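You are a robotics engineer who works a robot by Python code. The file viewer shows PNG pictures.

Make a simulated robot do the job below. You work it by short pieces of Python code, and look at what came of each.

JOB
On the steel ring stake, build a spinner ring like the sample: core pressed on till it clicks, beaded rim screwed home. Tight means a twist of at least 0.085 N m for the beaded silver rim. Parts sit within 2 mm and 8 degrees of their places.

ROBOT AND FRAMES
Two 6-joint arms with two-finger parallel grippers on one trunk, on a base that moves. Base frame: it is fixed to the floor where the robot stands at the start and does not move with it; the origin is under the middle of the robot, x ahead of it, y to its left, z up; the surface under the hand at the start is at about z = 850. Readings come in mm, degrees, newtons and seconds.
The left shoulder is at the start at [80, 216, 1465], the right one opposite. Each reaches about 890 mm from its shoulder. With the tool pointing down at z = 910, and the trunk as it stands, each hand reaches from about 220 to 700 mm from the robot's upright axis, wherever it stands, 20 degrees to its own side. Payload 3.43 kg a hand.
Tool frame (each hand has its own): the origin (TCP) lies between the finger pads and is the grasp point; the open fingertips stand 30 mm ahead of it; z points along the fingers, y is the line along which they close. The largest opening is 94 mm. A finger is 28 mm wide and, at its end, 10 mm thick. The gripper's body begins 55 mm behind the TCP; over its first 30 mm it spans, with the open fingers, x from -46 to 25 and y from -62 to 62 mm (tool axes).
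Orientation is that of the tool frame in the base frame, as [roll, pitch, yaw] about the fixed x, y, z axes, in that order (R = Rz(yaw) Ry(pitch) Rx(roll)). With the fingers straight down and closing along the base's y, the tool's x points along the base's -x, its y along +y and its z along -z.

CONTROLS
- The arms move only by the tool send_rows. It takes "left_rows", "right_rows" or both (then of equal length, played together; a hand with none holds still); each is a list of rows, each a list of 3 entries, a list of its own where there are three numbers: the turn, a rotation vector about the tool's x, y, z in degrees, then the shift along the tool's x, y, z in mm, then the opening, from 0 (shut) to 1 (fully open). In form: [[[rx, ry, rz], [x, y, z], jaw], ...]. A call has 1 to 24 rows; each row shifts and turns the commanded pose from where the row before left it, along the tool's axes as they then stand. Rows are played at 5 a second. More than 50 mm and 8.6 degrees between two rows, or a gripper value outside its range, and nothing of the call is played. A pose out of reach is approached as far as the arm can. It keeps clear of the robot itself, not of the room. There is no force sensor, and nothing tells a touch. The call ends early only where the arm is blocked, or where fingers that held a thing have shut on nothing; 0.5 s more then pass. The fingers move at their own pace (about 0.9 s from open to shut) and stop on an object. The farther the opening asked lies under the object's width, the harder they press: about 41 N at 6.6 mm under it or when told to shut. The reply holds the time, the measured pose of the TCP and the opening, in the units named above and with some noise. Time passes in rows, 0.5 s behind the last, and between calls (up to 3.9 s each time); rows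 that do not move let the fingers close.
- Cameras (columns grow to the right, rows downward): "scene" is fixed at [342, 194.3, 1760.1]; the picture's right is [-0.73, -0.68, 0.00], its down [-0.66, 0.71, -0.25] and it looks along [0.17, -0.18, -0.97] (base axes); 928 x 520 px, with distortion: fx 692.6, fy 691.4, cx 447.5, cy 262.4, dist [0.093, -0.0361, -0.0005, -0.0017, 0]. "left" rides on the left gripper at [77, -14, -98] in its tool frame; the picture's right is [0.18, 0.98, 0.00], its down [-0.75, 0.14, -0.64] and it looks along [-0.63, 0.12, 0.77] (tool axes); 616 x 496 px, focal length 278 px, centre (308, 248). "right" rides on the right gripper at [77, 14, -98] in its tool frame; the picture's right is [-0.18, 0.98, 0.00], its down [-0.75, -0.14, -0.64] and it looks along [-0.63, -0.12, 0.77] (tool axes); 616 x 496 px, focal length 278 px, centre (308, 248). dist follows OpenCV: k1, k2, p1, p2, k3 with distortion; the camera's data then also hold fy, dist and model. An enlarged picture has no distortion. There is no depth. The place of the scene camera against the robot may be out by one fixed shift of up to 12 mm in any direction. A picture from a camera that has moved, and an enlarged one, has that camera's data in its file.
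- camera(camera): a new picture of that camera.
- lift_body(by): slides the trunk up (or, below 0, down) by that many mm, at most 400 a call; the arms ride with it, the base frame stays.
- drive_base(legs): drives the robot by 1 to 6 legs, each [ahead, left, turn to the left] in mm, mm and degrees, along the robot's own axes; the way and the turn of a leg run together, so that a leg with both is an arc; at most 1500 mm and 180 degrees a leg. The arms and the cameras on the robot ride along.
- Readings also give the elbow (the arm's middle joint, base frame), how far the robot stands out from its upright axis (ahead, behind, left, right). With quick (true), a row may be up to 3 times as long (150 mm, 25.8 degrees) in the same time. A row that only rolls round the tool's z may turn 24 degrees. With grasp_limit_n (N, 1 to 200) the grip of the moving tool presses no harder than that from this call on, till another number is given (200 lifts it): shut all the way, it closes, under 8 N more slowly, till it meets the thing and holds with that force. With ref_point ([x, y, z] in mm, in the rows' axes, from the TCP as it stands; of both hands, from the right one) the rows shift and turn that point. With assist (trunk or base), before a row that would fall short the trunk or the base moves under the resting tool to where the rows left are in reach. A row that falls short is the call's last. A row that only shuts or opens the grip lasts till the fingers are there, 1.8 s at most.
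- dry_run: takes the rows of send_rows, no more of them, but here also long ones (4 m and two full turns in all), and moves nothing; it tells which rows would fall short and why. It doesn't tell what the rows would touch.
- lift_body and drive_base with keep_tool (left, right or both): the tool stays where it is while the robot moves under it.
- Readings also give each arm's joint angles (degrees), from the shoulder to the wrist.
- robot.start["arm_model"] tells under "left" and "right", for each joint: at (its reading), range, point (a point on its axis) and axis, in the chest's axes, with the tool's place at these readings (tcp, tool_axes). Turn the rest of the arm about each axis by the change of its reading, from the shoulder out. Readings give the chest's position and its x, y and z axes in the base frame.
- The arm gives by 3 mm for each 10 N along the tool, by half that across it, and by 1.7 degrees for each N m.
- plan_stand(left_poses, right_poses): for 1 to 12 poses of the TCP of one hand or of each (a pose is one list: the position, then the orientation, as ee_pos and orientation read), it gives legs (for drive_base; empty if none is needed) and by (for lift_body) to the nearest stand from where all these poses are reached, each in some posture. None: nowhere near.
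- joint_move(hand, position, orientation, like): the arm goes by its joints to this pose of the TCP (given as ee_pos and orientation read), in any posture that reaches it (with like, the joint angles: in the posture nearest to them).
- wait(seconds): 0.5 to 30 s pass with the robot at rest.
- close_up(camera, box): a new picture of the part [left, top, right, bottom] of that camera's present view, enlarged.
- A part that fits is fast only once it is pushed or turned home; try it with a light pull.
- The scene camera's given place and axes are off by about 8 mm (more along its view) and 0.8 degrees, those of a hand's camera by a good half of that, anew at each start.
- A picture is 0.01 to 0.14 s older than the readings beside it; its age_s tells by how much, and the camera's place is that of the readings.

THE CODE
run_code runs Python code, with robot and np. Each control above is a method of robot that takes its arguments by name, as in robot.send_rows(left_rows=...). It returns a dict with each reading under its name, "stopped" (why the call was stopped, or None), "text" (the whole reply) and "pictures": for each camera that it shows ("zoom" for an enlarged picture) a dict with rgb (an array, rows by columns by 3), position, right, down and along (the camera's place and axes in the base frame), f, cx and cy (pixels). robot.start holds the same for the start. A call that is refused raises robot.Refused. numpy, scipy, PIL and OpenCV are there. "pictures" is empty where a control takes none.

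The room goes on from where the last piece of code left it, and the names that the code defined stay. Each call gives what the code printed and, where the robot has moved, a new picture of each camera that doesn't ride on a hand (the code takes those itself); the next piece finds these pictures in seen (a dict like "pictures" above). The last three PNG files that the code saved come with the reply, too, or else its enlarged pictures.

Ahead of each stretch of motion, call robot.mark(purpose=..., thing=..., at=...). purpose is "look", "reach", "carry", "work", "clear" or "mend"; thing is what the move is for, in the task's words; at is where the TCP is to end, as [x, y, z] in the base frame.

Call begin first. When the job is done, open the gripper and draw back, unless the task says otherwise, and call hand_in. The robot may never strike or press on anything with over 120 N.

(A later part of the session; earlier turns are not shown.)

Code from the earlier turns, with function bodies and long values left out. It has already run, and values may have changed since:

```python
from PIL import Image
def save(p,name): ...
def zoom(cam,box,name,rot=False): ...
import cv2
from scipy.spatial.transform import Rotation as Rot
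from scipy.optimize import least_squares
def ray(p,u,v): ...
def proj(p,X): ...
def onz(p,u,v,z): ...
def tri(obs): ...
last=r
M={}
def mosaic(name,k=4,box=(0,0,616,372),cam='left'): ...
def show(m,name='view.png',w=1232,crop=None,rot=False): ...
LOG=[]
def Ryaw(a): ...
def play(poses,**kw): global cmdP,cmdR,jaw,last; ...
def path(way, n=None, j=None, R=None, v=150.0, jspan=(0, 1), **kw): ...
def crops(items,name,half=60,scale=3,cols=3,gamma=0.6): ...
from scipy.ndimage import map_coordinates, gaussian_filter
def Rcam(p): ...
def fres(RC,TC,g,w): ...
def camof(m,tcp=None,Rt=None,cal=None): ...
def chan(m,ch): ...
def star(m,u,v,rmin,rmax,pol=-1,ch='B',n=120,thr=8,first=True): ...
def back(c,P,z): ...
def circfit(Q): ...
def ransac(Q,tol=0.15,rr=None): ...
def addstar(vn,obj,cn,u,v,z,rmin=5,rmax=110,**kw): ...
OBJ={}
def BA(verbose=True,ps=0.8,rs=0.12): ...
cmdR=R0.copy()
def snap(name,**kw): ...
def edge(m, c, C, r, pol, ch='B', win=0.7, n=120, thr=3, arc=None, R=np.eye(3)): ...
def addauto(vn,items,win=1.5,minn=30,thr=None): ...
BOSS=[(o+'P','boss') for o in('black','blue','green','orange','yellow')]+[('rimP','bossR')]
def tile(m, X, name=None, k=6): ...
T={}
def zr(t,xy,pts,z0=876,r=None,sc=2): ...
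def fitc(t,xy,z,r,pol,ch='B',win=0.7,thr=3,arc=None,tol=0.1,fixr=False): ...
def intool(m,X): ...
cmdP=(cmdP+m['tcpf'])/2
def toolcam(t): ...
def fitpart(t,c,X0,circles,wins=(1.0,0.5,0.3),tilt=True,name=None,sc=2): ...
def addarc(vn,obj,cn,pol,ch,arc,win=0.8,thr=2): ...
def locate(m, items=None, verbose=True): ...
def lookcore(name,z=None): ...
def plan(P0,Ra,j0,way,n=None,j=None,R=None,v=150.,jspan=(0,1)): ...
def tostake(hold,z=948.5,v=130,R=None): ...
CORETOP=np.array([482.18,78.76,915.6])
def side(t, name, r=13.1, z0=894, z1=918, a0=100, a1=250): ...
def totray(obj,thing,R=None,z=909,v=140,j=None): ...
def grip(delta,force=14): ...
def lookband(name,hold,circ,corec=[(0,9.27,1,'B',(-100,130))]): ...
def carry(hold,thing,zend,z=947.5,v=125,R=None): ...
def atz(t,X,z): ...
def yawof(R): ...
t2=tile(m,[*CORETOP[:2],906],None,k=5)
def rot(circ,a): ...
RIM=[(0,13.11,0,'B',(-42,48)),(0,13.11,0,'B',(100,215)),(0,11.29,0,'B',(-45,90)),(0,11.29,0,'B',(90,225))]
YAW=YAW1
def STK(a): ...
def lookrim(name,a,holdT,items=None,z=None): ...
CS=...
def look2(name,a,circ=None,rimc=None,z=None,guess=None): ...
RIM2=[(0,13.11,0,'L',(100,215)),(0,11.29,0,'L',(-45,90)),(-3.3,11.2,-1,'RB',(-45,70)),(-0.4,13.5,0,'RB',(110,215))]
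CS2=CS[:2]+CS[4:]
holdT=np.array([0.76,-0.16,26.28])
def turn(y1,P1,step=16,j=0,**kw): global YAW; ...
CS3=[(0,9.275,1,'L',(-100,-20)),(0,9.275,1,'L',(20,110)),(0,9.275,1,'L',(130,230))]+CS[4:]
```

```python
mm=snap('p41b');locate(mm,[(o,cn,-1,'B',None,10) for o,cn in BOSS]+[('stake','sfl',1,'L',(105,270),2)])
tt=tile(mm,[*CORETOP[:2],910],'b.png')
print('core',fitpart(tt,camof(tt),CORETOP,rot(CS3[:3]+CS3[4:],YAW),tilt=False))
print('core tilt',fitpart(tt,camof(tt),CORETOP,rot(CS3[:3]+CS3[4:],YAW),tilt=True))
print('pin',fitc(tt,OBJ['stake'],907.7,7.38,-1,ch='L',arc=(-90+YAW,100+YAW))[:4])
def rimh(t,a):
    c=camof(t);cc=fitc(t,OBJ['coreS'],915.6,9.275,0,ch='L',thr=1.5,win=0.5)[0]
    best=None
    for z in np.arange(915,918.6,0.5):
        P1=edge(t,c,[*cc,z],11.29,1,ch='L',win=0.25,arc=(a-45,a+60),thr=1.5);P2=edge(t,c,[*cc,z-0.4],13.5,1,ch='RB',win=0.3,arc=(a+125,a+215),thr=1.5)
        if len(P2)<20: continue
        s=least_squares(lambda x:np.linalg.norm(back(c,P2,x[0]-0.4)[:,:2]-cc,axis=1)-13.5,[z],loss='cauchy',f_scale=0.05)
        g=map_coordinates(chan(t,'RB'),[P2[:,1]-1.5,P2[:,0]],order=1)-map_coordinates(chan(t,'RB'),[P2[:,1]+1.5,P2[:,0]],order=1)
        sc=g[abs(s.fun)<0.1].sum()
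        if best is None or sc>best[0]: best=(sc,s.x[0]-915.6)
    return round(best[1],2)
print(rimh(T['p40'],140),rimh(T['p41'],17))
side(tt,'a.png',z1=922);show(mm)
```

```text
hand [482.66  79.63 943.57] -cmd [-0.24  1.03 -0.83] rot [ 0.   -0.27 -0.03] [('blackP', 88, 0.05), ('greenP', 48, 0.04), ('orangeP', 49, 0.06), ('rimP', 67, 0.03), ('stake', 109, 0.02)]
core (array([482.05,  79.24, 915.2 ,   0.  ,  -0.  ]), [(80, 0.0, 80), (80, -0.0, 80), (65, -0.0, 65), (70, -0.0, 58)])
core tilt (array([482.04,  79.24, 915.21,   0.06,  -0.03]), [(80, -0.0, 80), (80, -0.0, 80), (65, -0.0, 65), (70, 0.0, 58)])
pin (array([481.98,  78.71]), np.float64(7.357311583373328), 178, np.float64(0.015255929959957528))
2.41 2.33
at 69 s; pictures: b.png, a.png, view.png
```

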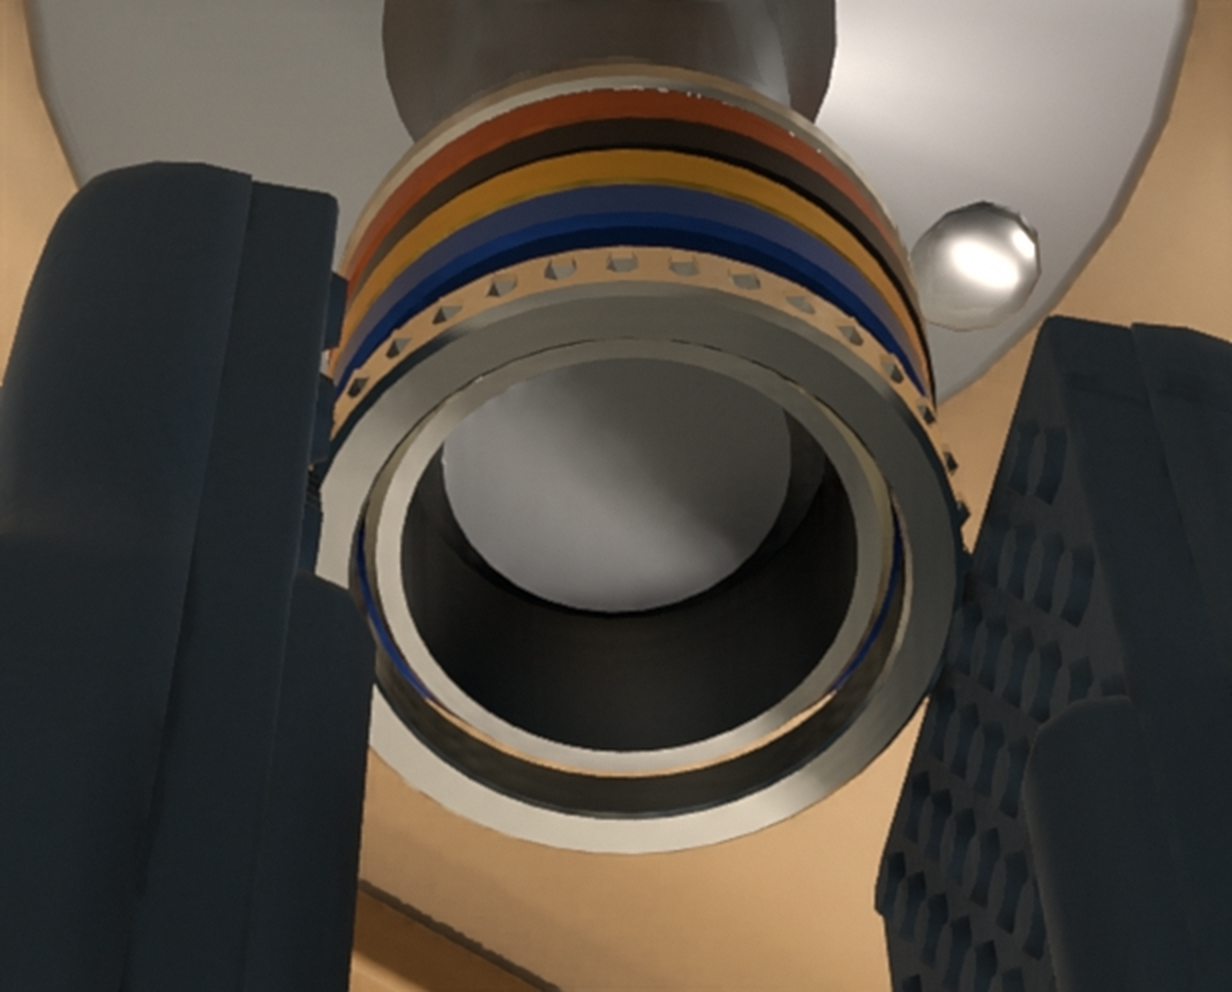

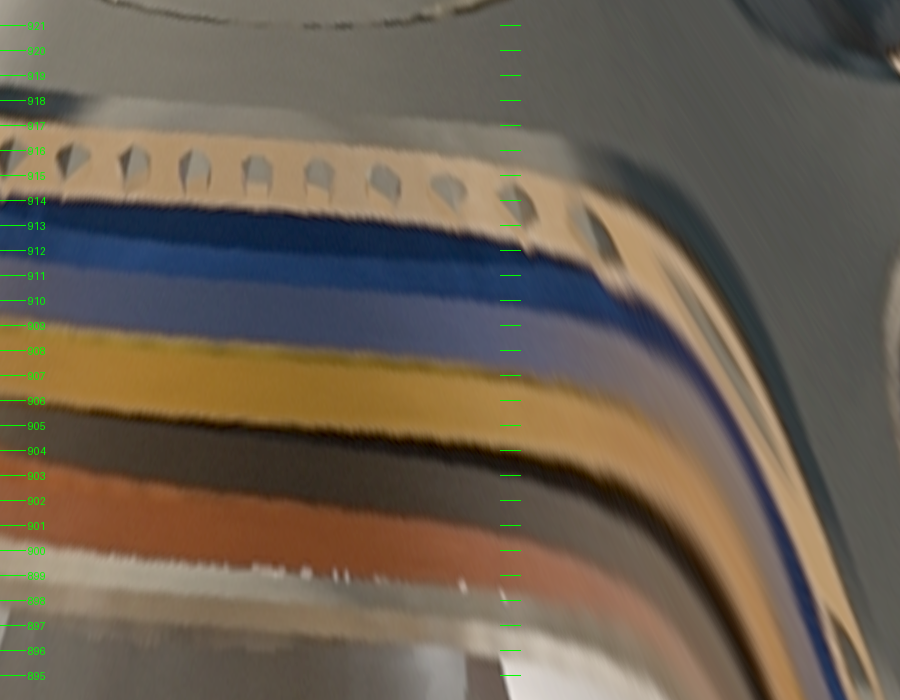

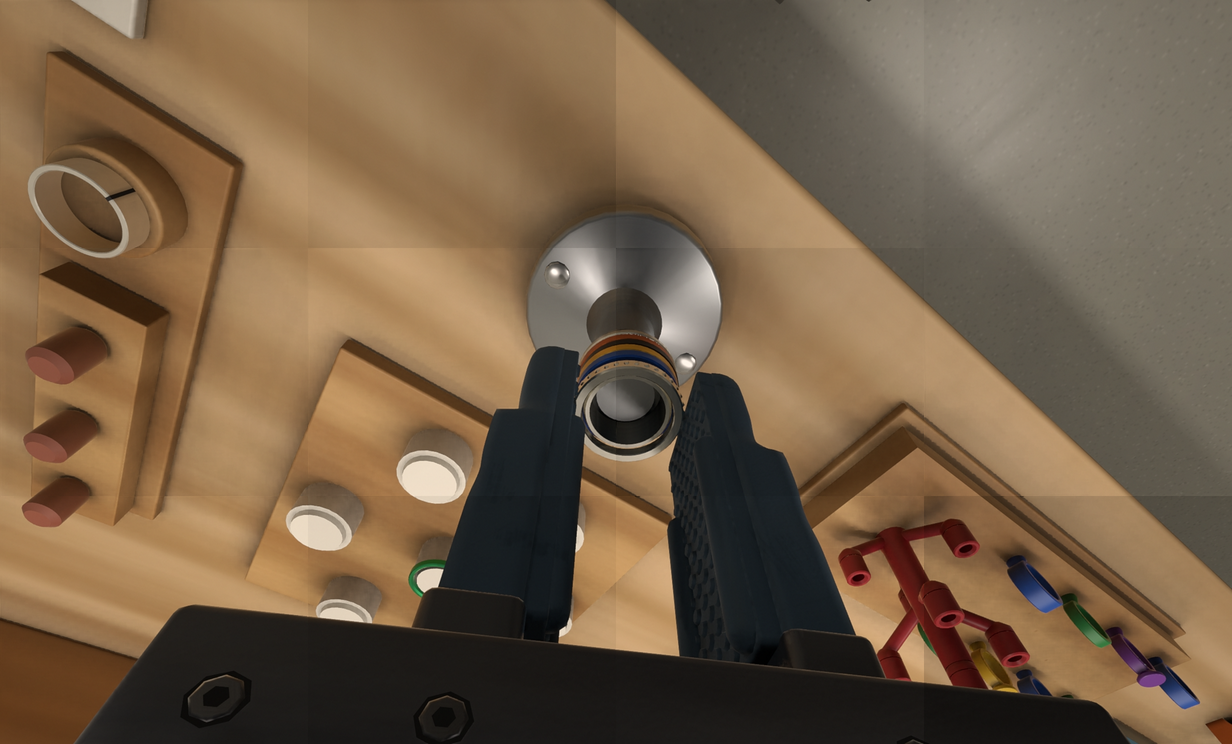

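```python
def facets(t,xy,z,r,pol=0,ch='L',arc=(0,360),Ns=(24,32,36,40,48,56,64,72,96)):
    c=camof(t);cc,rr=fitc(t,xy,z,r,pol,ch=ch,thr=1.5,win=0.6,arc=arc)[:2]
    g=chan(t,ch);A=np.radians(np.arange(arc[0],arc[1],0.25));tt=np.arange(rr-.25,rr+.25,0.005);R=[];W=[]
    for a in A:
        uv=proj(c,np.r_[cc,z]+np.outer(tt,[np.cos(a),np.sin(a),0]));d=np.gradient(map_coordinates(g,[uv[:,1],uv[:,0]],order=1,mode='nearest'));s=d.sum();d=np.clip(d*np.sign(s),0,None)**2
        R.append((d*tt).sum()/(d.sum()+1e-12));W.append(abs(s))
    R=np.array(R);W=np.array(W);e=R-gaussian_filter(R,24,mode='nearest');ok=(W>20)&(abs(e)<0.04)
    out={}
    for N in Ns:
        f=(e[ok]*np.exp(1j*N*A[ok])).mean()*2;out[N]=(round(abs(f)*1000,1),round(float(np.degrees(np.angle(f))/N%(360/N)),2))
    return int(ok.sum()),{k:(float(a),b) for k,(a,b) in out.items()}
for k in('p17','p29','p34','p35'): print(k,facets(M[k],OBJ['coreS'],915.6,9.275))
for k in('p39','p40','p41'): print(k,facets(T[k],OBJ['coreS'],915.6,9.275))
for k,a in(('p39',140),('p40',140),('p41',17)): print(k,'pin',fitc(T[k],OBJ['stake'],907.7,7.38,-1,ch='L',arc=(-90+a,100+a),thr=1.5)[:4])
for k in('p9','p17','p24','p29','p35'): print(k,'core-pin',fitc(M[k],OBJ['coreS'],915.6,9.275,0,ch='L')[0]-fitc(M[k],OBJ['stake'],907.7,7.38,-1,ch='L',arc=(-90,100),thr=1.5)[0])
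```

```text
p17 (1440, {24: (1.9, 13.0), 32: (1.4, 1.89), 36: (0.3, 0.78), 40: (0.9, 6.19), 48: (6.2, 4.05), 56: (1.7, 2.12), 64: (0.1, 5.33), 72: (1.1, 0.53), 96: (0.9, 0.17)})
p29 (1440, {24: (0.5, 9.39), 32: (0.3, 10.21), 36: (1.0, 8.84), 40: (0.9, 6.0), 48: (5.2, 3.79), 56: (0.9, 3.25), 64: (1.0, 2.25), 72: (1.1, 4.71), 96: (0.9, 0.26)})
p34 (1214, {24: (1.2, 14.8), 32: (0.7, 5.61), 36: (1.9, 8.41), 40: (0.2, 6.81), 48: (3.8, 4.03), 56: (2.0, 1.27), 64: (1.6, 4.26), 72: (1.3, 0.07), 96: (0.4, 0.38)})
p35 (1431, {24: (3.0, 12.69), 32: (0.6, 9.39), 36: (0.4, 5.4), 40: (1.8, 3.33), 48: (4.8, 3.81), 56: (0.8, 1.63), 64: (0.8, 5.0), 72: (0.4, 4.46), 96: (1.1, 0.6)})
p39 (847, {24: (0.9, 2.43), 32: (1.4, 7.28), 36: (1.6, 6.89), 40: (1.6, 7.35), 48: (6.4, 4.25), 56: (0.5, 1.65), 64: (0.2, 3.76), 72: (0.8, 2.54), 96: (0.9, 0.48)})
p40 (1121, {24: (1.5, 1.4), 32: (1.0, 9.1), 36: (0.5, 0.29), 40: (0.6, 8.1), 48: (6.6, 3.93), 56: (0.5, 5.47), 64: (0.6, 3.01), 72: (0.4, 2.39), 96: (1.4, 0.24)})
p41 (1057, {24: (0.3, 4.74), 32: (1.6, 3.0), 36: (0.9, 0.93), 40: (0.4, 3.46), 48: (6.9, 3.58), 56: (0.2, 5.81), 64: (1.3, 2.63), 72: (0.6, 0.36), 96: (1.0, 2.8)})
p39 pin (array([482.12,  78.78]), np.float64(7.369999340155566), 180, np.float64(0.014591425744523575))
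p40 pin (array([482.12,  78.79]), np.float64(7.3594355714430035), 180, np.float64(0.015025495343226208))
p41 pin (array([482.24,  78.35]), np.float64(7.382324794184253), 177, np.float64(0.014398838843838233))
p9 core-pin [-0.04 -0.01]
p17 core-pin [-0.02 -0.  ]
p24 core-pin [-0.03 -0.01]
p29 core-pin [-0.04 -0.  ]
p35 core-pin [-0.04 -0.  ]
at 69 s; pictures: none, as the robot has not moved
```

```python
def bands(t,a):
    c=camof(t);cc=fitc(t,OBJ['coreS'],915.6,9.275,0,ch='L',thr=1.5,win=0.6)[0];out={}
    for nm,z,pol,ch in(('orange',898.85,1,'B'),('black',901.85,1,'R'),('yellow',904.85,-1,'R'),('blue',907.85,1,'RB')):
        xy=cc.copy()
        for w in(0.7,0.3):
            P=edge(t,c,[*xy,z],13.06,pol,ch=ch,win=w,arc=(a+135,a+235),thr=2);Q=back(c,P,z)[:,:2]
            xy=least_squares(lambda x:np.linalg.norm(Q-x,axis=1)-13.06,xy,loss='cauchy',f_scale=0.05).x
        out[nm]=(xy-cc).round(2).tolist()
    return out
print('p35',bands(M['p35'],0));print('p39',bands(T['p39'],140));print('p40',bands(T['p40'],140));print('p41',bands(T['p41'],17))
print(last['text'])
```

```text
p35 {'orange': [0.26, 0.02], 'black': [-0.0, 0.11], 'yellow': [0.19, -0.05], 'blue': [0.23, -0.19]}
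p39 {'orange': [-0.15, 0.1], 'black': [-0.53, 0.21], 'yellow': [-0.42, -0.01], 'blue': [-0.67, -0.07]}
p40 {'orange': [-0.18, 0.12], 'black': [-0.55, 0.23], 'yellow': [-0.43, 0.01], 'blue': [-0.59, 0.04]}
p41 {'orange': [0.17, 0.09], 'black': [-0.05, 0.33], 'yellow': [0.09, 0.1], 'blue': [0.14, 0.15]}
time: 68.7
left_ee_pos: [483.1, 79.5, 943.7]
left_orientation: [-180.0, 0.2, -162.8]
left_opening: 26.4
left_joint angles: [-22.9, -0.4, 0.0, 105.5, -0.1, -104.9, 40.0]
left_elbow: [188.2, 204.7, 1102.3]
right_ee_pos: [512.4, -154.7, 999.1]
right_orientation: [-180.0, 0.0, -179.9]
right_opening: 94.2
right_joint angles: [-9.6, 2.9, 0.0, 112.1, 0.0, -114.9, 9.6]
right_elbow: [217.2, -206.0, 1103.2]
left joints allow a turn about the tool's z of: [210.0, -130.0]
trunk travel left (down, up): [-796.0, 44.0]
robot x, y, heading: [74.5, 1.4, 0.2]
stands out: [480.0, 377.0, 307.0, 305.0]
chest position: [78.3, -0.5, 1464.7]
chest axes: [[1.0, 0.0013, -0.0002], [-0.0013, 1.0, 0.0001], [0.0002, -0.0001, 1.0]]
at 69 s; pictures: none, as the robot has not moved
```

```python
def look3(name,a):
    global mm,tt
    mm=snap(name);locate(mm,[(o,cn,-1,'B',None,10) for o,cn in BOSS]+[('stake','sfl',1,'L',(a+95,a+250),2),('stake','stop',-1,'L',(a-90,a+100),1.5)][:1])
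    tt=tile(mm,[*CORETOP[:2],911],'b.png');T[name]=tt
    xc,info=fitpart(tt,camof(tt),CORETOP,rot(CS3[:3]+CS3[4:],a),tilt=False);print('core',xc,info)
    print('pin',fitc(tt,OBJ['stake'],907.7,7.38,-1,ch='L',arc=(-90+a,100+a),thr=1.5)[:4],'core@915.6',fitc(tt,OBJ['coreS'],915.6,9.275,0,ch='L',thr=1.5)[:2])
    print('rim over flush',rimh(tt,a),'facets',facets(tt,OBJ['coreS'],915.6,9.275,Ns=(48,)))
r=play([(cmdP+[0,-0.1,-1.2],cmdR,0),(cmdP+[0,-0.2,-2.4],cmdR,0)])
look3('p42',YAW)
```

```text
t 69.3 stop None cmd [482.9  78.4 942. ] err [0.2 1.7 0.8] rot err [ 0.15 -0.16 -0.08] open 26.2 q [-23.0, -0.2, 0.0, 105.1, -0.2, -104.8, 40.0] chest [77.0, 0.5, 1464.7]
hand [482.8   79.56 942.68] -cmd [-0.1   1.16  0.68] rot [ 0.11 -0.25 -0.13] [('blackP', 88, 0.04), ('greenP', 45, 0.04), ('orangeP', 44, 0.05), ('rimP', 64, 0.03), ('stake', 105, 0.02)]
core [482.09  79.23 915.15   0.    -0.  ] [(80, 0.0, 80), (80, -0.0, 80), (67, 0.0, 67), (70, -0.02, 59)]
pin (array([481.97,  78.7 ]), np.float64(7.354042660732802), 179, np.float64(0.01514324108772902)) core@915.6 (array([481.84,  79.08]), np.float64(9.24390814438106))
rim over flush 2.39 facets (1076, {48: (7.2, 3.32)})
at 69 s; pictures: scene, b.png
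```

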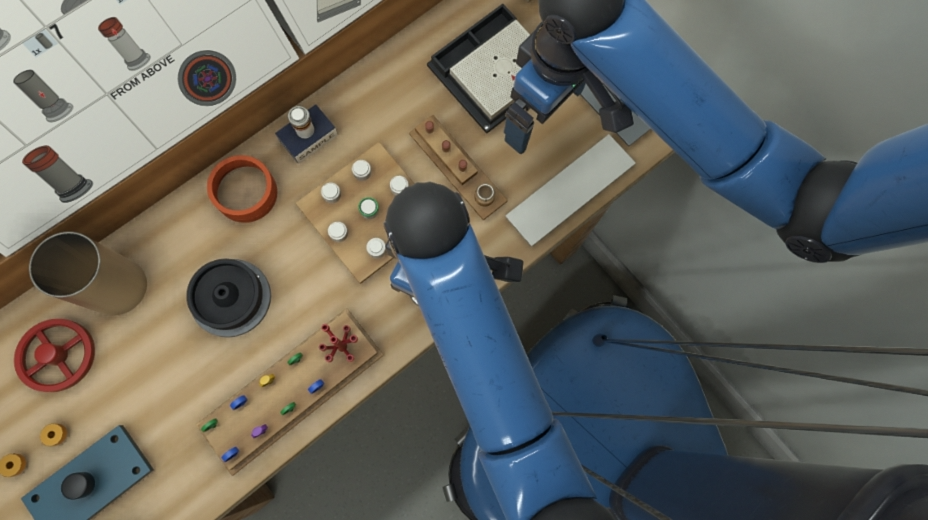

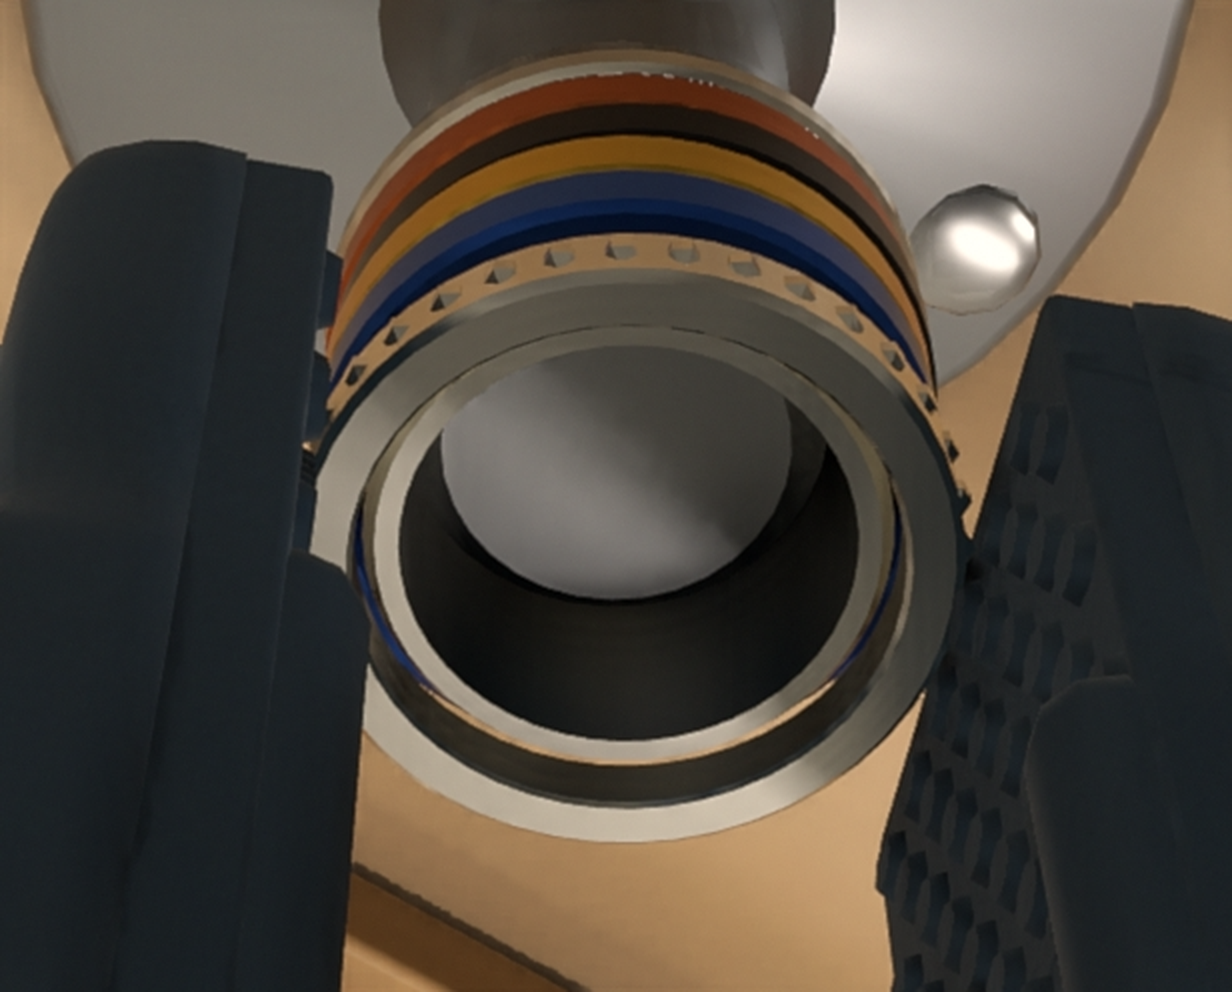

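```python
def unroll(t,a0,a1,r=10.77,z0=909.5,z1=916):
    c=camof(t);A=np.radians(np.linspace(a0,a1,1100));Zs=np.linspace(z1,z0,int((z1-z0)*45))
    X=np.stack([482.13+r*np.cos(A)[None]+0*Zs[:,None],78.76+r*np.sin(A)[None]+0*Zs[:,None],Zs[:,None]+0*A[None]],-1)
    uv=proj(c,X).astype(np.float32);im=cv2.remap(t['rgb'],uv[...,0],uv[...,1],cv2.INTER_CUBIC).astype(float).mean(2)
    return np.clip(128+14*(gaussian_filter(im,(1,8))-gaussian_filter(im,(18,8))),0,255).astype(np.uint8)
Image.fromarray(np.vstack([unroll(M['p29'],120,260),unroll(t2,-130,0),unroll(M['p17'],120,260)])).save('a.png')
```

```text
at 69 s; pictures: a.png
```

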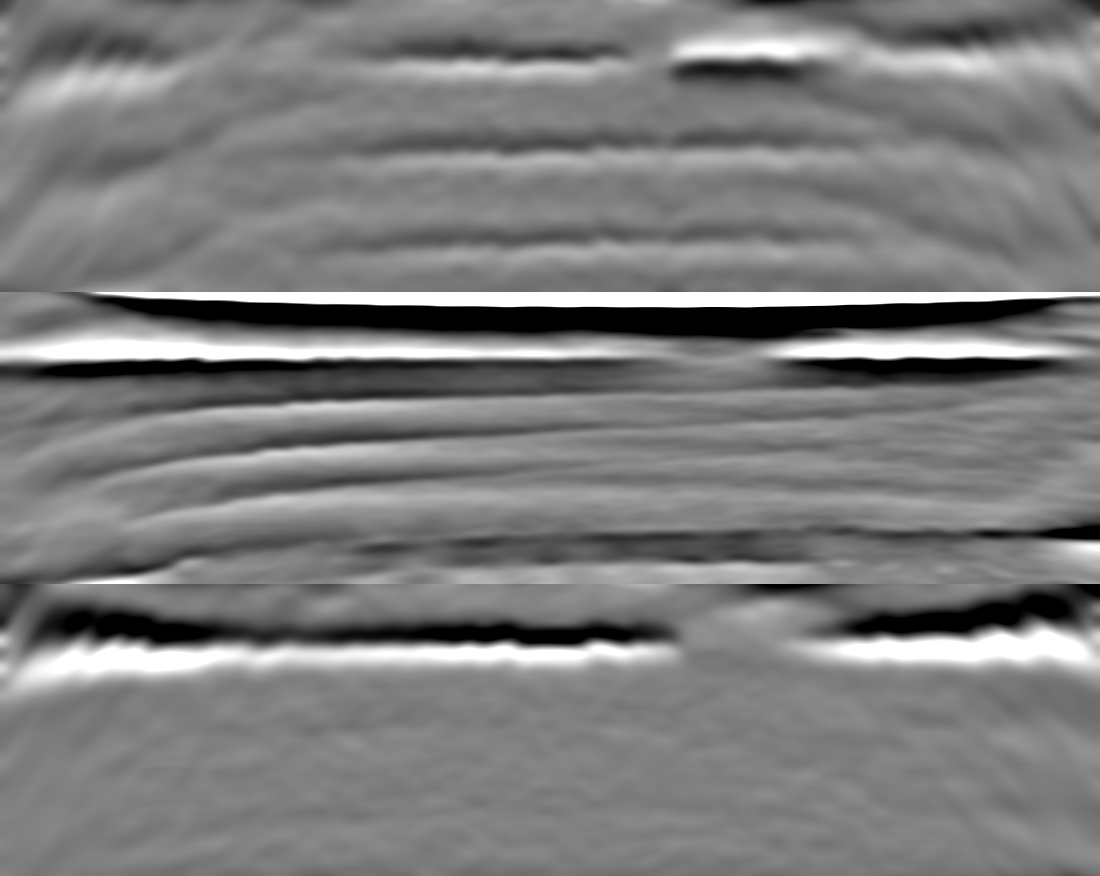

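```python
r=turn(-77,[482.8,79.1,942.0],step=14)
look3('p43',YAW)
```

```text
t 71.3 stop None cmd [482.8  79.1 942. ] err [0.7 0.8 0.5] rot err [-0.34 -0.29 -0.08] open 26.1 q [-22.7, -0.3, 0.0, 105.2, 0.1, -104.5, -54.1] chest [78.3, -0.8, 1465.1]
hand [482.81  78.19 942.19] -cmd [ 0.01 -0.91  0.19] rot [-0.32 -0.28  0.05] [('blueP', 96, 0.05), ('greenP', 106, 0.02), ('orangeP', 96, 0.06), ('yellowP', 90, 0.05), ('stake', 117, 0.02)]
core [482.53  78.96 915.15  -0.    -0.  ] [(80, 0.0, 80), (80, -0.0, 80), (80, 0.02, 80), (79, -0.02, 53)]
pin (array([482.03,  79.03]), np.float64(7.347362892741751), 178, np.float64(0.014264906376554583)) core@915.6 (array([482.4 ,  79.22]), np.float64(9.244894825341348))
rim over flush 2.13 facets (1057, {48: (7.1, 0.44)})
at 71 s; pictures: scene, b.png
```

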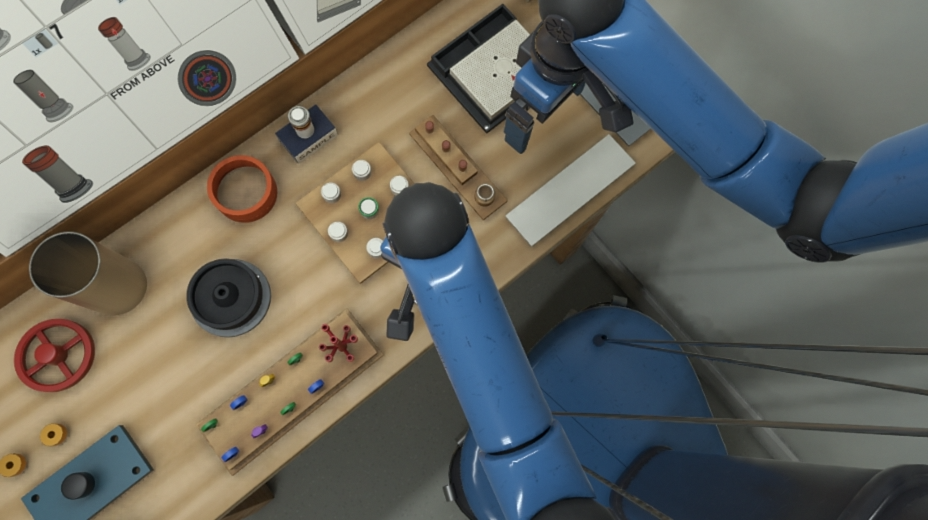

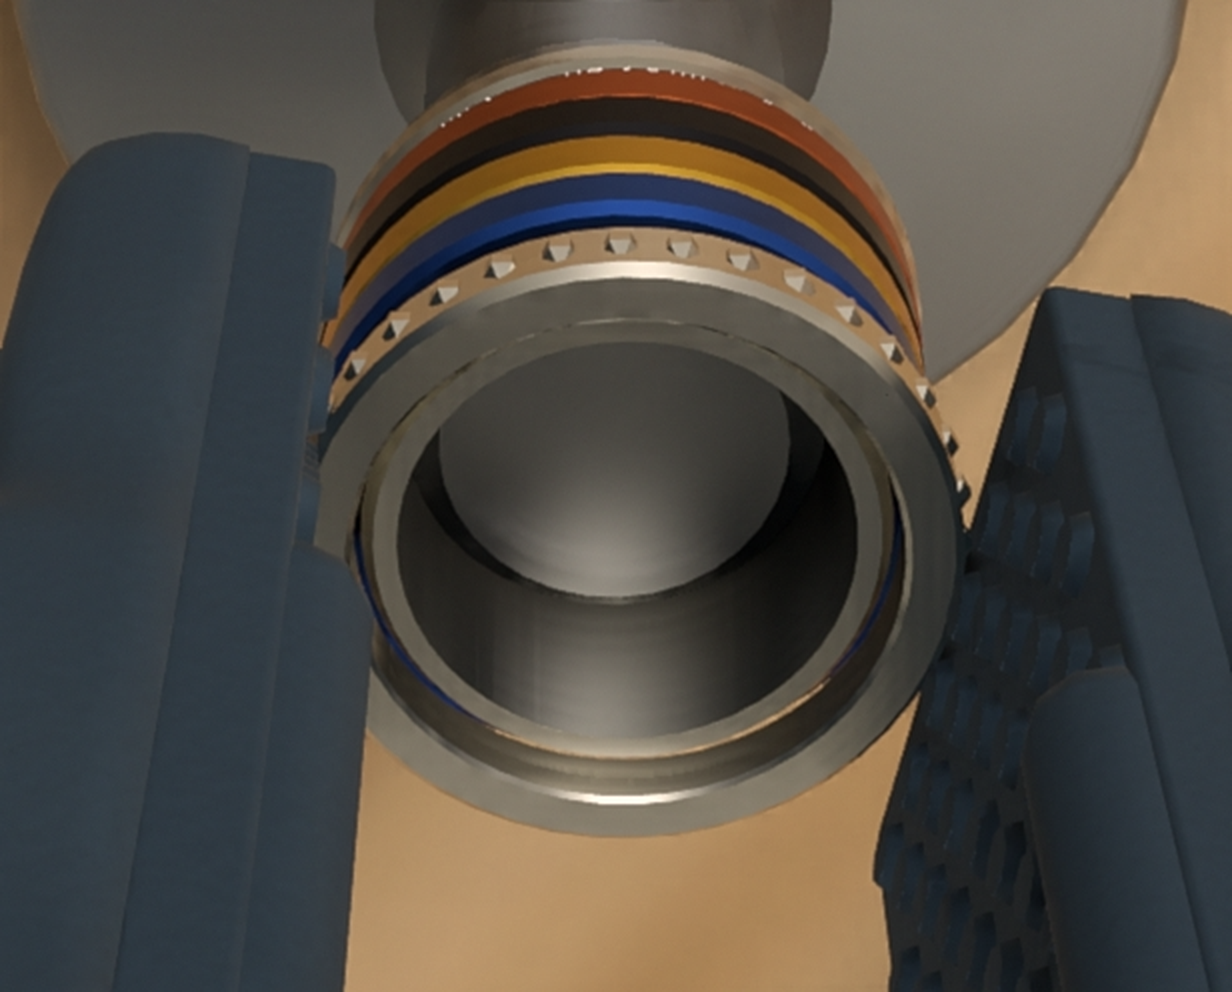

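```python
print('p42',bands(T['p42'],17));print('p43',bands(T['p43'],-77))
for k,a in(('p40',140),('p41',17),('p42',17),('p43',-77)):
    t=T[k];c=camof(t)
    xc,i1=fitpart(t,c,CORETOP,rot(CS3[:3]+CS3[4:],a),tilt=True)
    RIM3=[(0,13.11,0,'L',(100,215)),(0,11.29,0,'L',(-45,90)),(-0.4,13.5,1,'RB',(110,215)),(-0.4,13.5,1,'RB',(-35,40))]
    xr,i2=fitpart(t,c,xc[:3]+[0,0,2.3],rot(RIM3,a),tilt=True,wins=(0.3,0.2))
    print(k,xc,xr-xc,i2,intool(t,xr[:3]))
for P,R,d in LOG: print(d['time'],P,np.array(d['left_ee_pos'])-P,np.array(d['chest position'])-[77.9,-0.3,1464.5],d['chest axes'][0][1:],d['chest axes'][1][2],d['trunk travel left (down, up)'],d['left_opening'])
```

```text
p42 {'orange': [0.25, 0.15], 'black': [0.04, 0.37], 'yellow': [0.17, 0.14], 'blue': [0.21, 0.18]}
p43 {'orange': [0.13, -0.31], 'black': [-0.1, -0.2], 'yellow': [0.02, -0.46], 'blue': [0.02, -0.62]}
p40 [482.15  78.75 915.61  -0.06   0.1 ] [-0.19  0.15  1.88 -0.35 -0.41] [(79, -0.01, 79), (42, 0.09, 41), (78, 0.02, 75), (62, -0.02, 58)] [ 0.7  -0.17 26.55]
p41 [482.13  78.76 915.61   0.02   0.03] [0.21 0.08 1.82 0.05 0.38] [(71, -0.01, 70), (70, 0.02, 70), (77, 0.01, 76), (46, -0.1, 46)] [ 0.59 -0.13 26.57]
p42 [482.08  79.22 915.15   0.07  -0.04] [0.25 0.1  1.72 0.05 0.32] [(70, -0.01, 70), (70, 0.02, 70), (77, 0.01, 77), (46, -0.11, 46)] [ 0.64 -0.11 25.81]
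p43 [482.52  78.96 915.14  -0.09  -0.28] [ 0.18 -0.39  1.32 -0.23  0.08] [(79, -0.02, 79), (64, -0.0, 64), (78, 0.02, 75), None] [ 0.56 -0.11 25.73]
3.4 [528. 165. 985.] [ 2.9  1.7 -0.8] [ 0.2  0.  -0.1] [0.0014, -0.0001] 0.0 [-796.0, 44.0] 66.0
4.7 [538. 100. 968.] [ 1.1 -0.7  2. ] [ 0.1  0.1 -0.1] [0.0014, -0.0001] -0.0001 [-796.0, 44.0] 51.9
6.7 [569.   93.7 928. ] [-1.6 -0.9  1.6] [ 0.2  0.  -0.1] [0.0013, -0.0002] 0.0 [-796.0, 44.0] 39.2
7.9 [569.17  93.38 906.8 ] [-1.17  0.82  0.4 ] [ 0.3  0.  -0.1] [0.0013, -0.0002] 0.0 [-796.0, 44.0] 35.1
9.4 [569.17  93.38 906.8 ] [-0.77  0.72 -0.9 ] [ 0.3  0.  -0.1] [0.0013, -0.0002] 0.0 [-796.0, 44.0] 20.4
11.5 [481.01  79.33 948.  ] [-0.71  0.77 -1.1 ] [ 0.4  0.  -0.1] [0.0013, -0.0003] 0.0 [-796.0, 44.0] 20.3
12.9 [481.01  78.08 937.2 ] [ 0.39  0.32 -0.6 ] [ 0.   0.4 -0.1] [0.0015, 0.0] -0.0002 [-796.0, 44.0] 20.3
14.0 [480.91  78.58 929.4 ] [-1.41 -0.08  5.8 ] [-2.1  0.4  1.1] [0.0014, 0.0015] -0.0001 [-796.0, 44.0] 20.4
14.9 [480.91  78.58 939.3 ] [-1.31 -0.08 -4.1 ] [ 0.9 -0.8 -1.4] [0.0012, -0.0005] 0.0 [-796.0, 44.0] 20.3
15.8 [480.91  78.58 936.3 ] [-0.21 -0.08 -0.8 ] [-0.1 -0.3  0. ] [0.0013, -0.0001] 0.0002 [-796.0, 44.0] 34.3
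18.2 [660.69  28.35 912.  ] [ 0.21  0.75 -1.9 ] [0. 0. 0.] [0.0014, -0.0002] 0.0 [-796.0, 44.0] 34.3
19.1 [661.69  27.55 902.4 ] [-0.99  0.35 -0.2 ] [ 0.1 -0.1  0. ] [0.0013, -0.0002] 0.0001 [-796.0, 44.0] 34.3
20.6 [661.69  27.55 902.4 ] [-0.99  0.55 -0.1 ] [0.1 0.  0. ] [0.0014, -0.0002] 0.0 [-796.0, 44.0] 25.4
21.5 [661.69  27.55 911.4 ] [-0.39 -0.65 -2.3 ] [0. 0. 0.] [0.0013, -0.0001] 0.0 [-796.0, 44.0] 25.4
23.7 [481.06  78.71 948.5 ] [-1.26  0.89 -0.3 ] [-0.1  0.   0. ] [0.0013, -0.0001] 0.0 [-796.0, 44.0] 25.4
24.5 [481.41  78.86 944.7 ] [-0.61 -0.36 -0.9 ] [0. 0. 0.] [0.0013, -0.0002] 0.0 [-796.0, 44.0] 25.4
26.2 [481.03  78.98 930.7 ] [ 0.77 -0.28 -2.  ] [0. 0. 0.] [0.0013, -0.0001] 0.0 [-796.0, 44.0] 25.4
27.0 [481.03  78.98 930.7 ] [ 0.87 -0.28 -1.7 ] [0. 0. 0.] [0.0013, -0.0002] 0.0 [-796.0, 44.0] 34.2
29.3 [608.72   8.94 909.  ] [-0.32  1.36 -1.1 ] [0. 0. 0.] [0.0013, -0.0002] 0.0 [-796.0, 44.0] 34.2
31.4 [609.07   9.34 902.7 ] [ 0.23 -0.04 -0.7 ] [0.  0.1 0. ] [0.0013, -0.0001] 0.0 [-796.0, 44.0] 25.2
34.0 [482.34  79.19 948.  ] [ 0.26 -0.09 -0.1 ] [ 0.2 -0.1  0. ] [0.0013, -0.0003] 0.0001 [-796.0, 44.0] 25.2
34.4 [482.34  78.94 946.6 ] [0.56 1.26 0.4 ] [-0.1  0.   0. ] [0.0014, -0.0001] 0.0 [-796.0, 44.0] 25.2
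35.1 [482.69  78.19 946.2 ] [-1.29  0.31  0.  ] [0. 0. 0.] [0.0013, -0.0002] 0.0 [-796.0, 44.0] 25.2
36.6 [482.55  78.85 934.  ] [-0.85 -0.25  0.1 ] [ 0.  -0.1  0. ] [0.0013, -0.0002] 0.0001 [-796.0, 44.0] 25.2
37.2 [482.55  78.85 934.  ] [-0.65 -0.15 -0.2 ] [0. 0. 0.] [0.0013, -0.0002] 0.0 [-796.0, 44.0] 34.6
39.5 [622.81 111.69 909.  ] [-0.51  0.81 -1.8 ] [-0.1 -0.1  0. ] [0.0013, -0.0001] 0.0001 [-796.0, 44.0] 34.6
41.8 [623.26 111.64 903.8 ] [ 0.34 -0.74 -2.2 ] [-0.1  0.   0. ] [0.0014, -0.0001] 0.0 [-796.0, 44.0] 25.4
44.6 [482.02  78.82 947.5 ] [-0.82 -0.72 -1.4 ] [ 0.1 -0.1  0. ] [0.0013, -0.0003] 0.0001 [-796.0, 44.0] 25.4
46.2 [482.27  78.92 936.4 ] [-1.47 -0.22 -0.8 ] [-0.1  0.   0. ] [0.0013, -0.0001] 0.0 [-796.0, 44.0] 25.4
46.9 [482.27  78.92 936.4 ] [-1.27 -0.22 -1.1 ] [0. 0. 0.] [0.0013, -0.0001] 0.0 [-796.0, 44.0] 33.9
49.3 [668.63  79.21 910.  ] [-0.63 -0.91 -1.3 ] [0. 0. 0.] [0.0014, -0.0002] 0.0 [-796.0, 44.0] 33.9
51.4 [668.83  79.71 903.1 ] [ 0.37  0.29 -0.8 ] [-0.1  0.   0. ] [0.0013, -0.0001] 0.0 [-796.0, 44.0] 25.3
54.5 [482.34  78.89 947.5 ] [ 1.16  1.91 -1.5 ] [ 0.3 -0.1  0. ] [0.0013, -0.0004] 0.0001 [-796.0, 44.0] 25.1
55.2 [481.74  78.69 947.  ] [-0.14  0.91 -0.1 ] [0. 0. 0.] [0.0013, -0.0001] 0.0 [-796.0, 44.0] 25.1
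56.4 [481.79  78.59 939.9 ] [-0.19 -0.59 -1.5 ] [0. 0. 0.] [0.0013, -0.0002] 0.0 [-796.0, 44.0] 25.1
57.0 [481.79  78.59 939.9 ] [-0.09 -0.59 -1.9 ] [0. 0. 0.] [0.0013, -0.0002] 0.0 [-796.0, 44.0] 35.1
59.7 [562.68  41.56 910.  ] [ 0.82 -1.16 -1.3 ] [0.1 0.  0. ] [0.0013, -0.0002] 0.0 [-796.0, 44.0] 35.1
62.1 [563.08  41.66 903.4 ] [ 0.42  0.94 -0.1 ] [0.1 0.  0. ] [0.0013, -0.0002] 0.0 [-796.0, 44.0] 26.4
65.3 [481.49  79.12 948.5 ] [ 0.01  0.98 -1.2 ] [-0.1  0.   0. ] [0.0013, -0.0001] 0.0 [-796.0, 44.0] 26.4
65.9 [483.09  77.87 947.1 ] [-0.19  1.43 -0.7 ] [0. 0. 0.] [0.0013, -0.0002] 0.0 [-796.0, 44.0] 26.4
66.6 [483.09  77.87 944.6 ] [ 0.21  1.13 -0.5 ] [-1.3  0.7 -0.9] [0.0015, 0.0005] -0.0001 [-796.0, 44.0] 26.4
68.7 [482.9  78.6 944.4] [ 0.2  0.9 -0.7] [ 0.4 -0.2  0.2] [0.0013, -0.0002] 0.0001 [-796.0, 44.0] 26.4
69.3 [482.9  78.4 942. ] [0.2 1.7 0.8] [-0.9  0.8  0.2] [0.0015, 0.0006] -0.0002 [-796.0, 44.0] 26.2
71.3 [482.8  79.1 942. ] [0.7 0.8 0.5] [ 0.4 -0.5  0.6] [0.0012, 0.0002] 0.0003 [-796.0, 44.0] 26.1
at 71 s; pictures: none, as the robot has not moved
```

```python
robot.mark(purpose='work',thing='core',at=[482.5,78.2,945])
r=play([(cmdP+[-0.1,-0.05,1.5],cmdR,0),(cmdP+[-0.2,-0.1,3.2],cmdR,0),(cmdP+[-0.3,-0.1,4.3],cmdR,0)])
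look3('p44',YAW)
```

```text
t 72.3 stop None cmd [482.5  79.  946.3] err [-1.6  0.7 -0.5] rot err [-0.07 -0.12 -0.18] open 26.0 q [-22.9, -0.3, 0.0, 105.8, 0.0, -105.4, -54.0] chest [79.0, -0.9, 1465.2]
hand [481.78  78.42 945.14] -cmd [-0.72 -0.58 -1.16] rot [-0.13 -0.11 -0.07] [('blackP', 27, 0.05), ('blueP', 98, 0.06), ('greenP', 103, 0.02), ('orangeP', 88, 0.05), ('yellowP', 90, 0.05), ('stake', 116, 0.02)]
core [481.4   79.33 918.2   -0.    -0.  ] [(80, 0.0, 80), (80, -0.0, 80), (80, 0.04, 80), (79, -0.04, 56)]
pin (array([482.03,  79.02]), np.float64(7.335652151922996), 180, np.float64(0.015127610688402746)) core@915.6 (array([482.08,  77.89]), np.float64(9.48783759475102))
rim over flush 1.41 facets (1016, {48: (8.9, 0.13)})
at 72 s; pictures: scene, b.png
```

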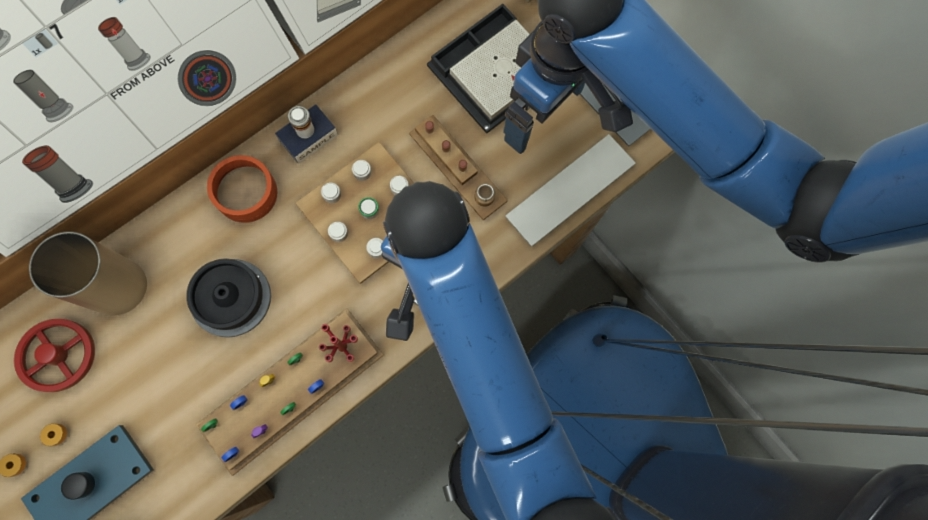

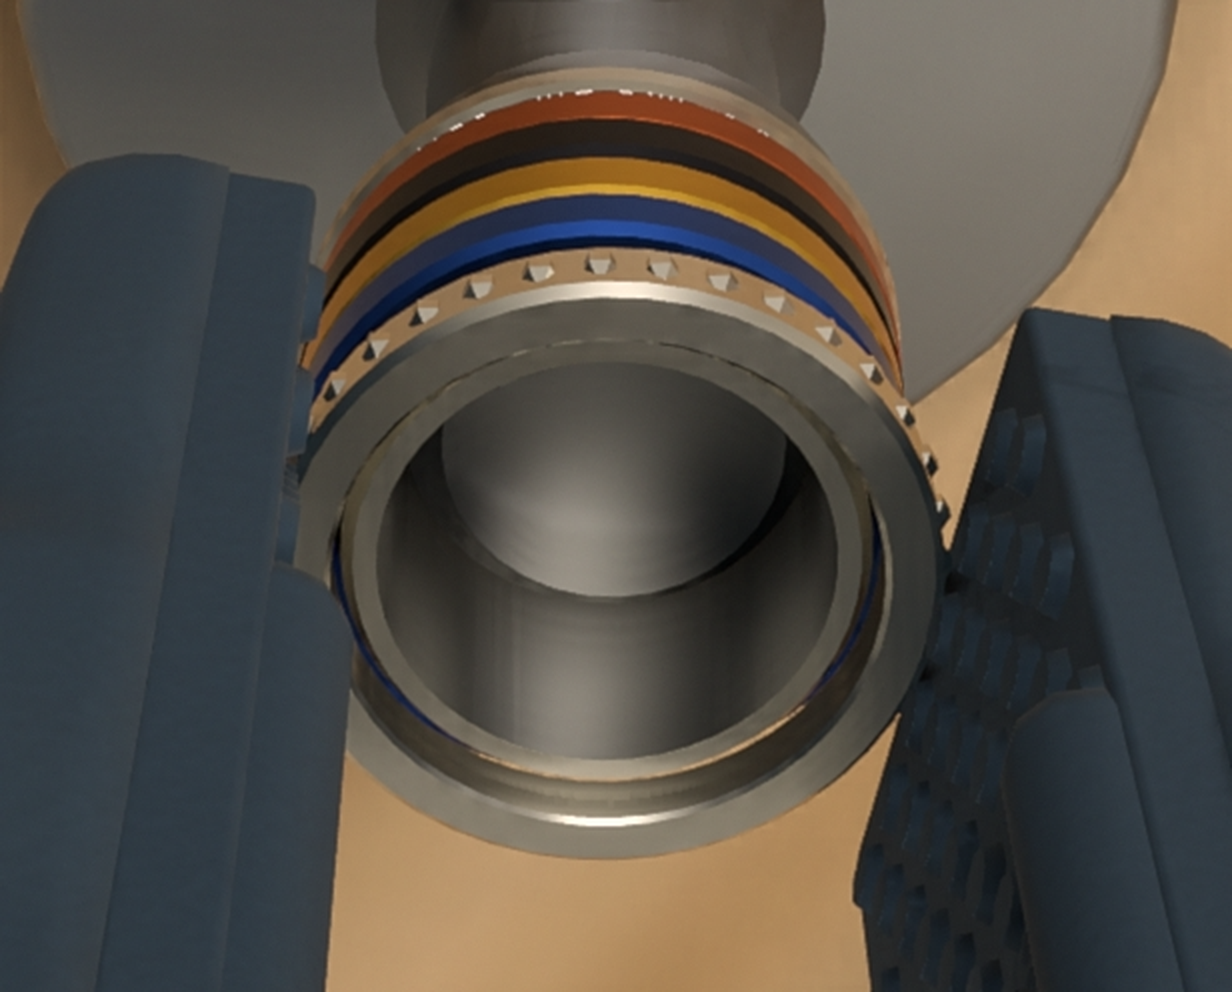

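```python
robot.mark(purpose='mend',thing='core',at=[481.5,79.1,954.2])
r=play([(np.array([483.0,78.6,z]),cmdR,0) for z in (948.5,952.5,955.4)],grasp_limit_n=40)
r=turn(140,[483.05,77.9,955.4],step=20)
mm=snap('p45');tt=tile(mm,[*CORETOP[:2],918],'b.png',k=5);show(mm)
```

```text
t 73.3 stop None cmd [483.   78.6 955.4] err [-0.9  0.8 -1.8] rot err [-0.1  -0.02 -0.18] open 25.7 q [-22.8, 0.0, 0.0, 106.9, 0.0, -106.8, -54.1] chest [78.8, -0.8, 1465.3]
t 76.2 stop None cmd [483.05  77.9  955.4 ] err [-0.35  0.8  -1.7 ] rot err [ 0.14  0.01 -0.38] open 25.7 q [-23.0, 0.2, 0.0, 106.8, 0.0, -107.0, 163.0] chest [78.9, -0.8, 1465.3]
at 76 s; pictures: scene, b.png, view.png
```

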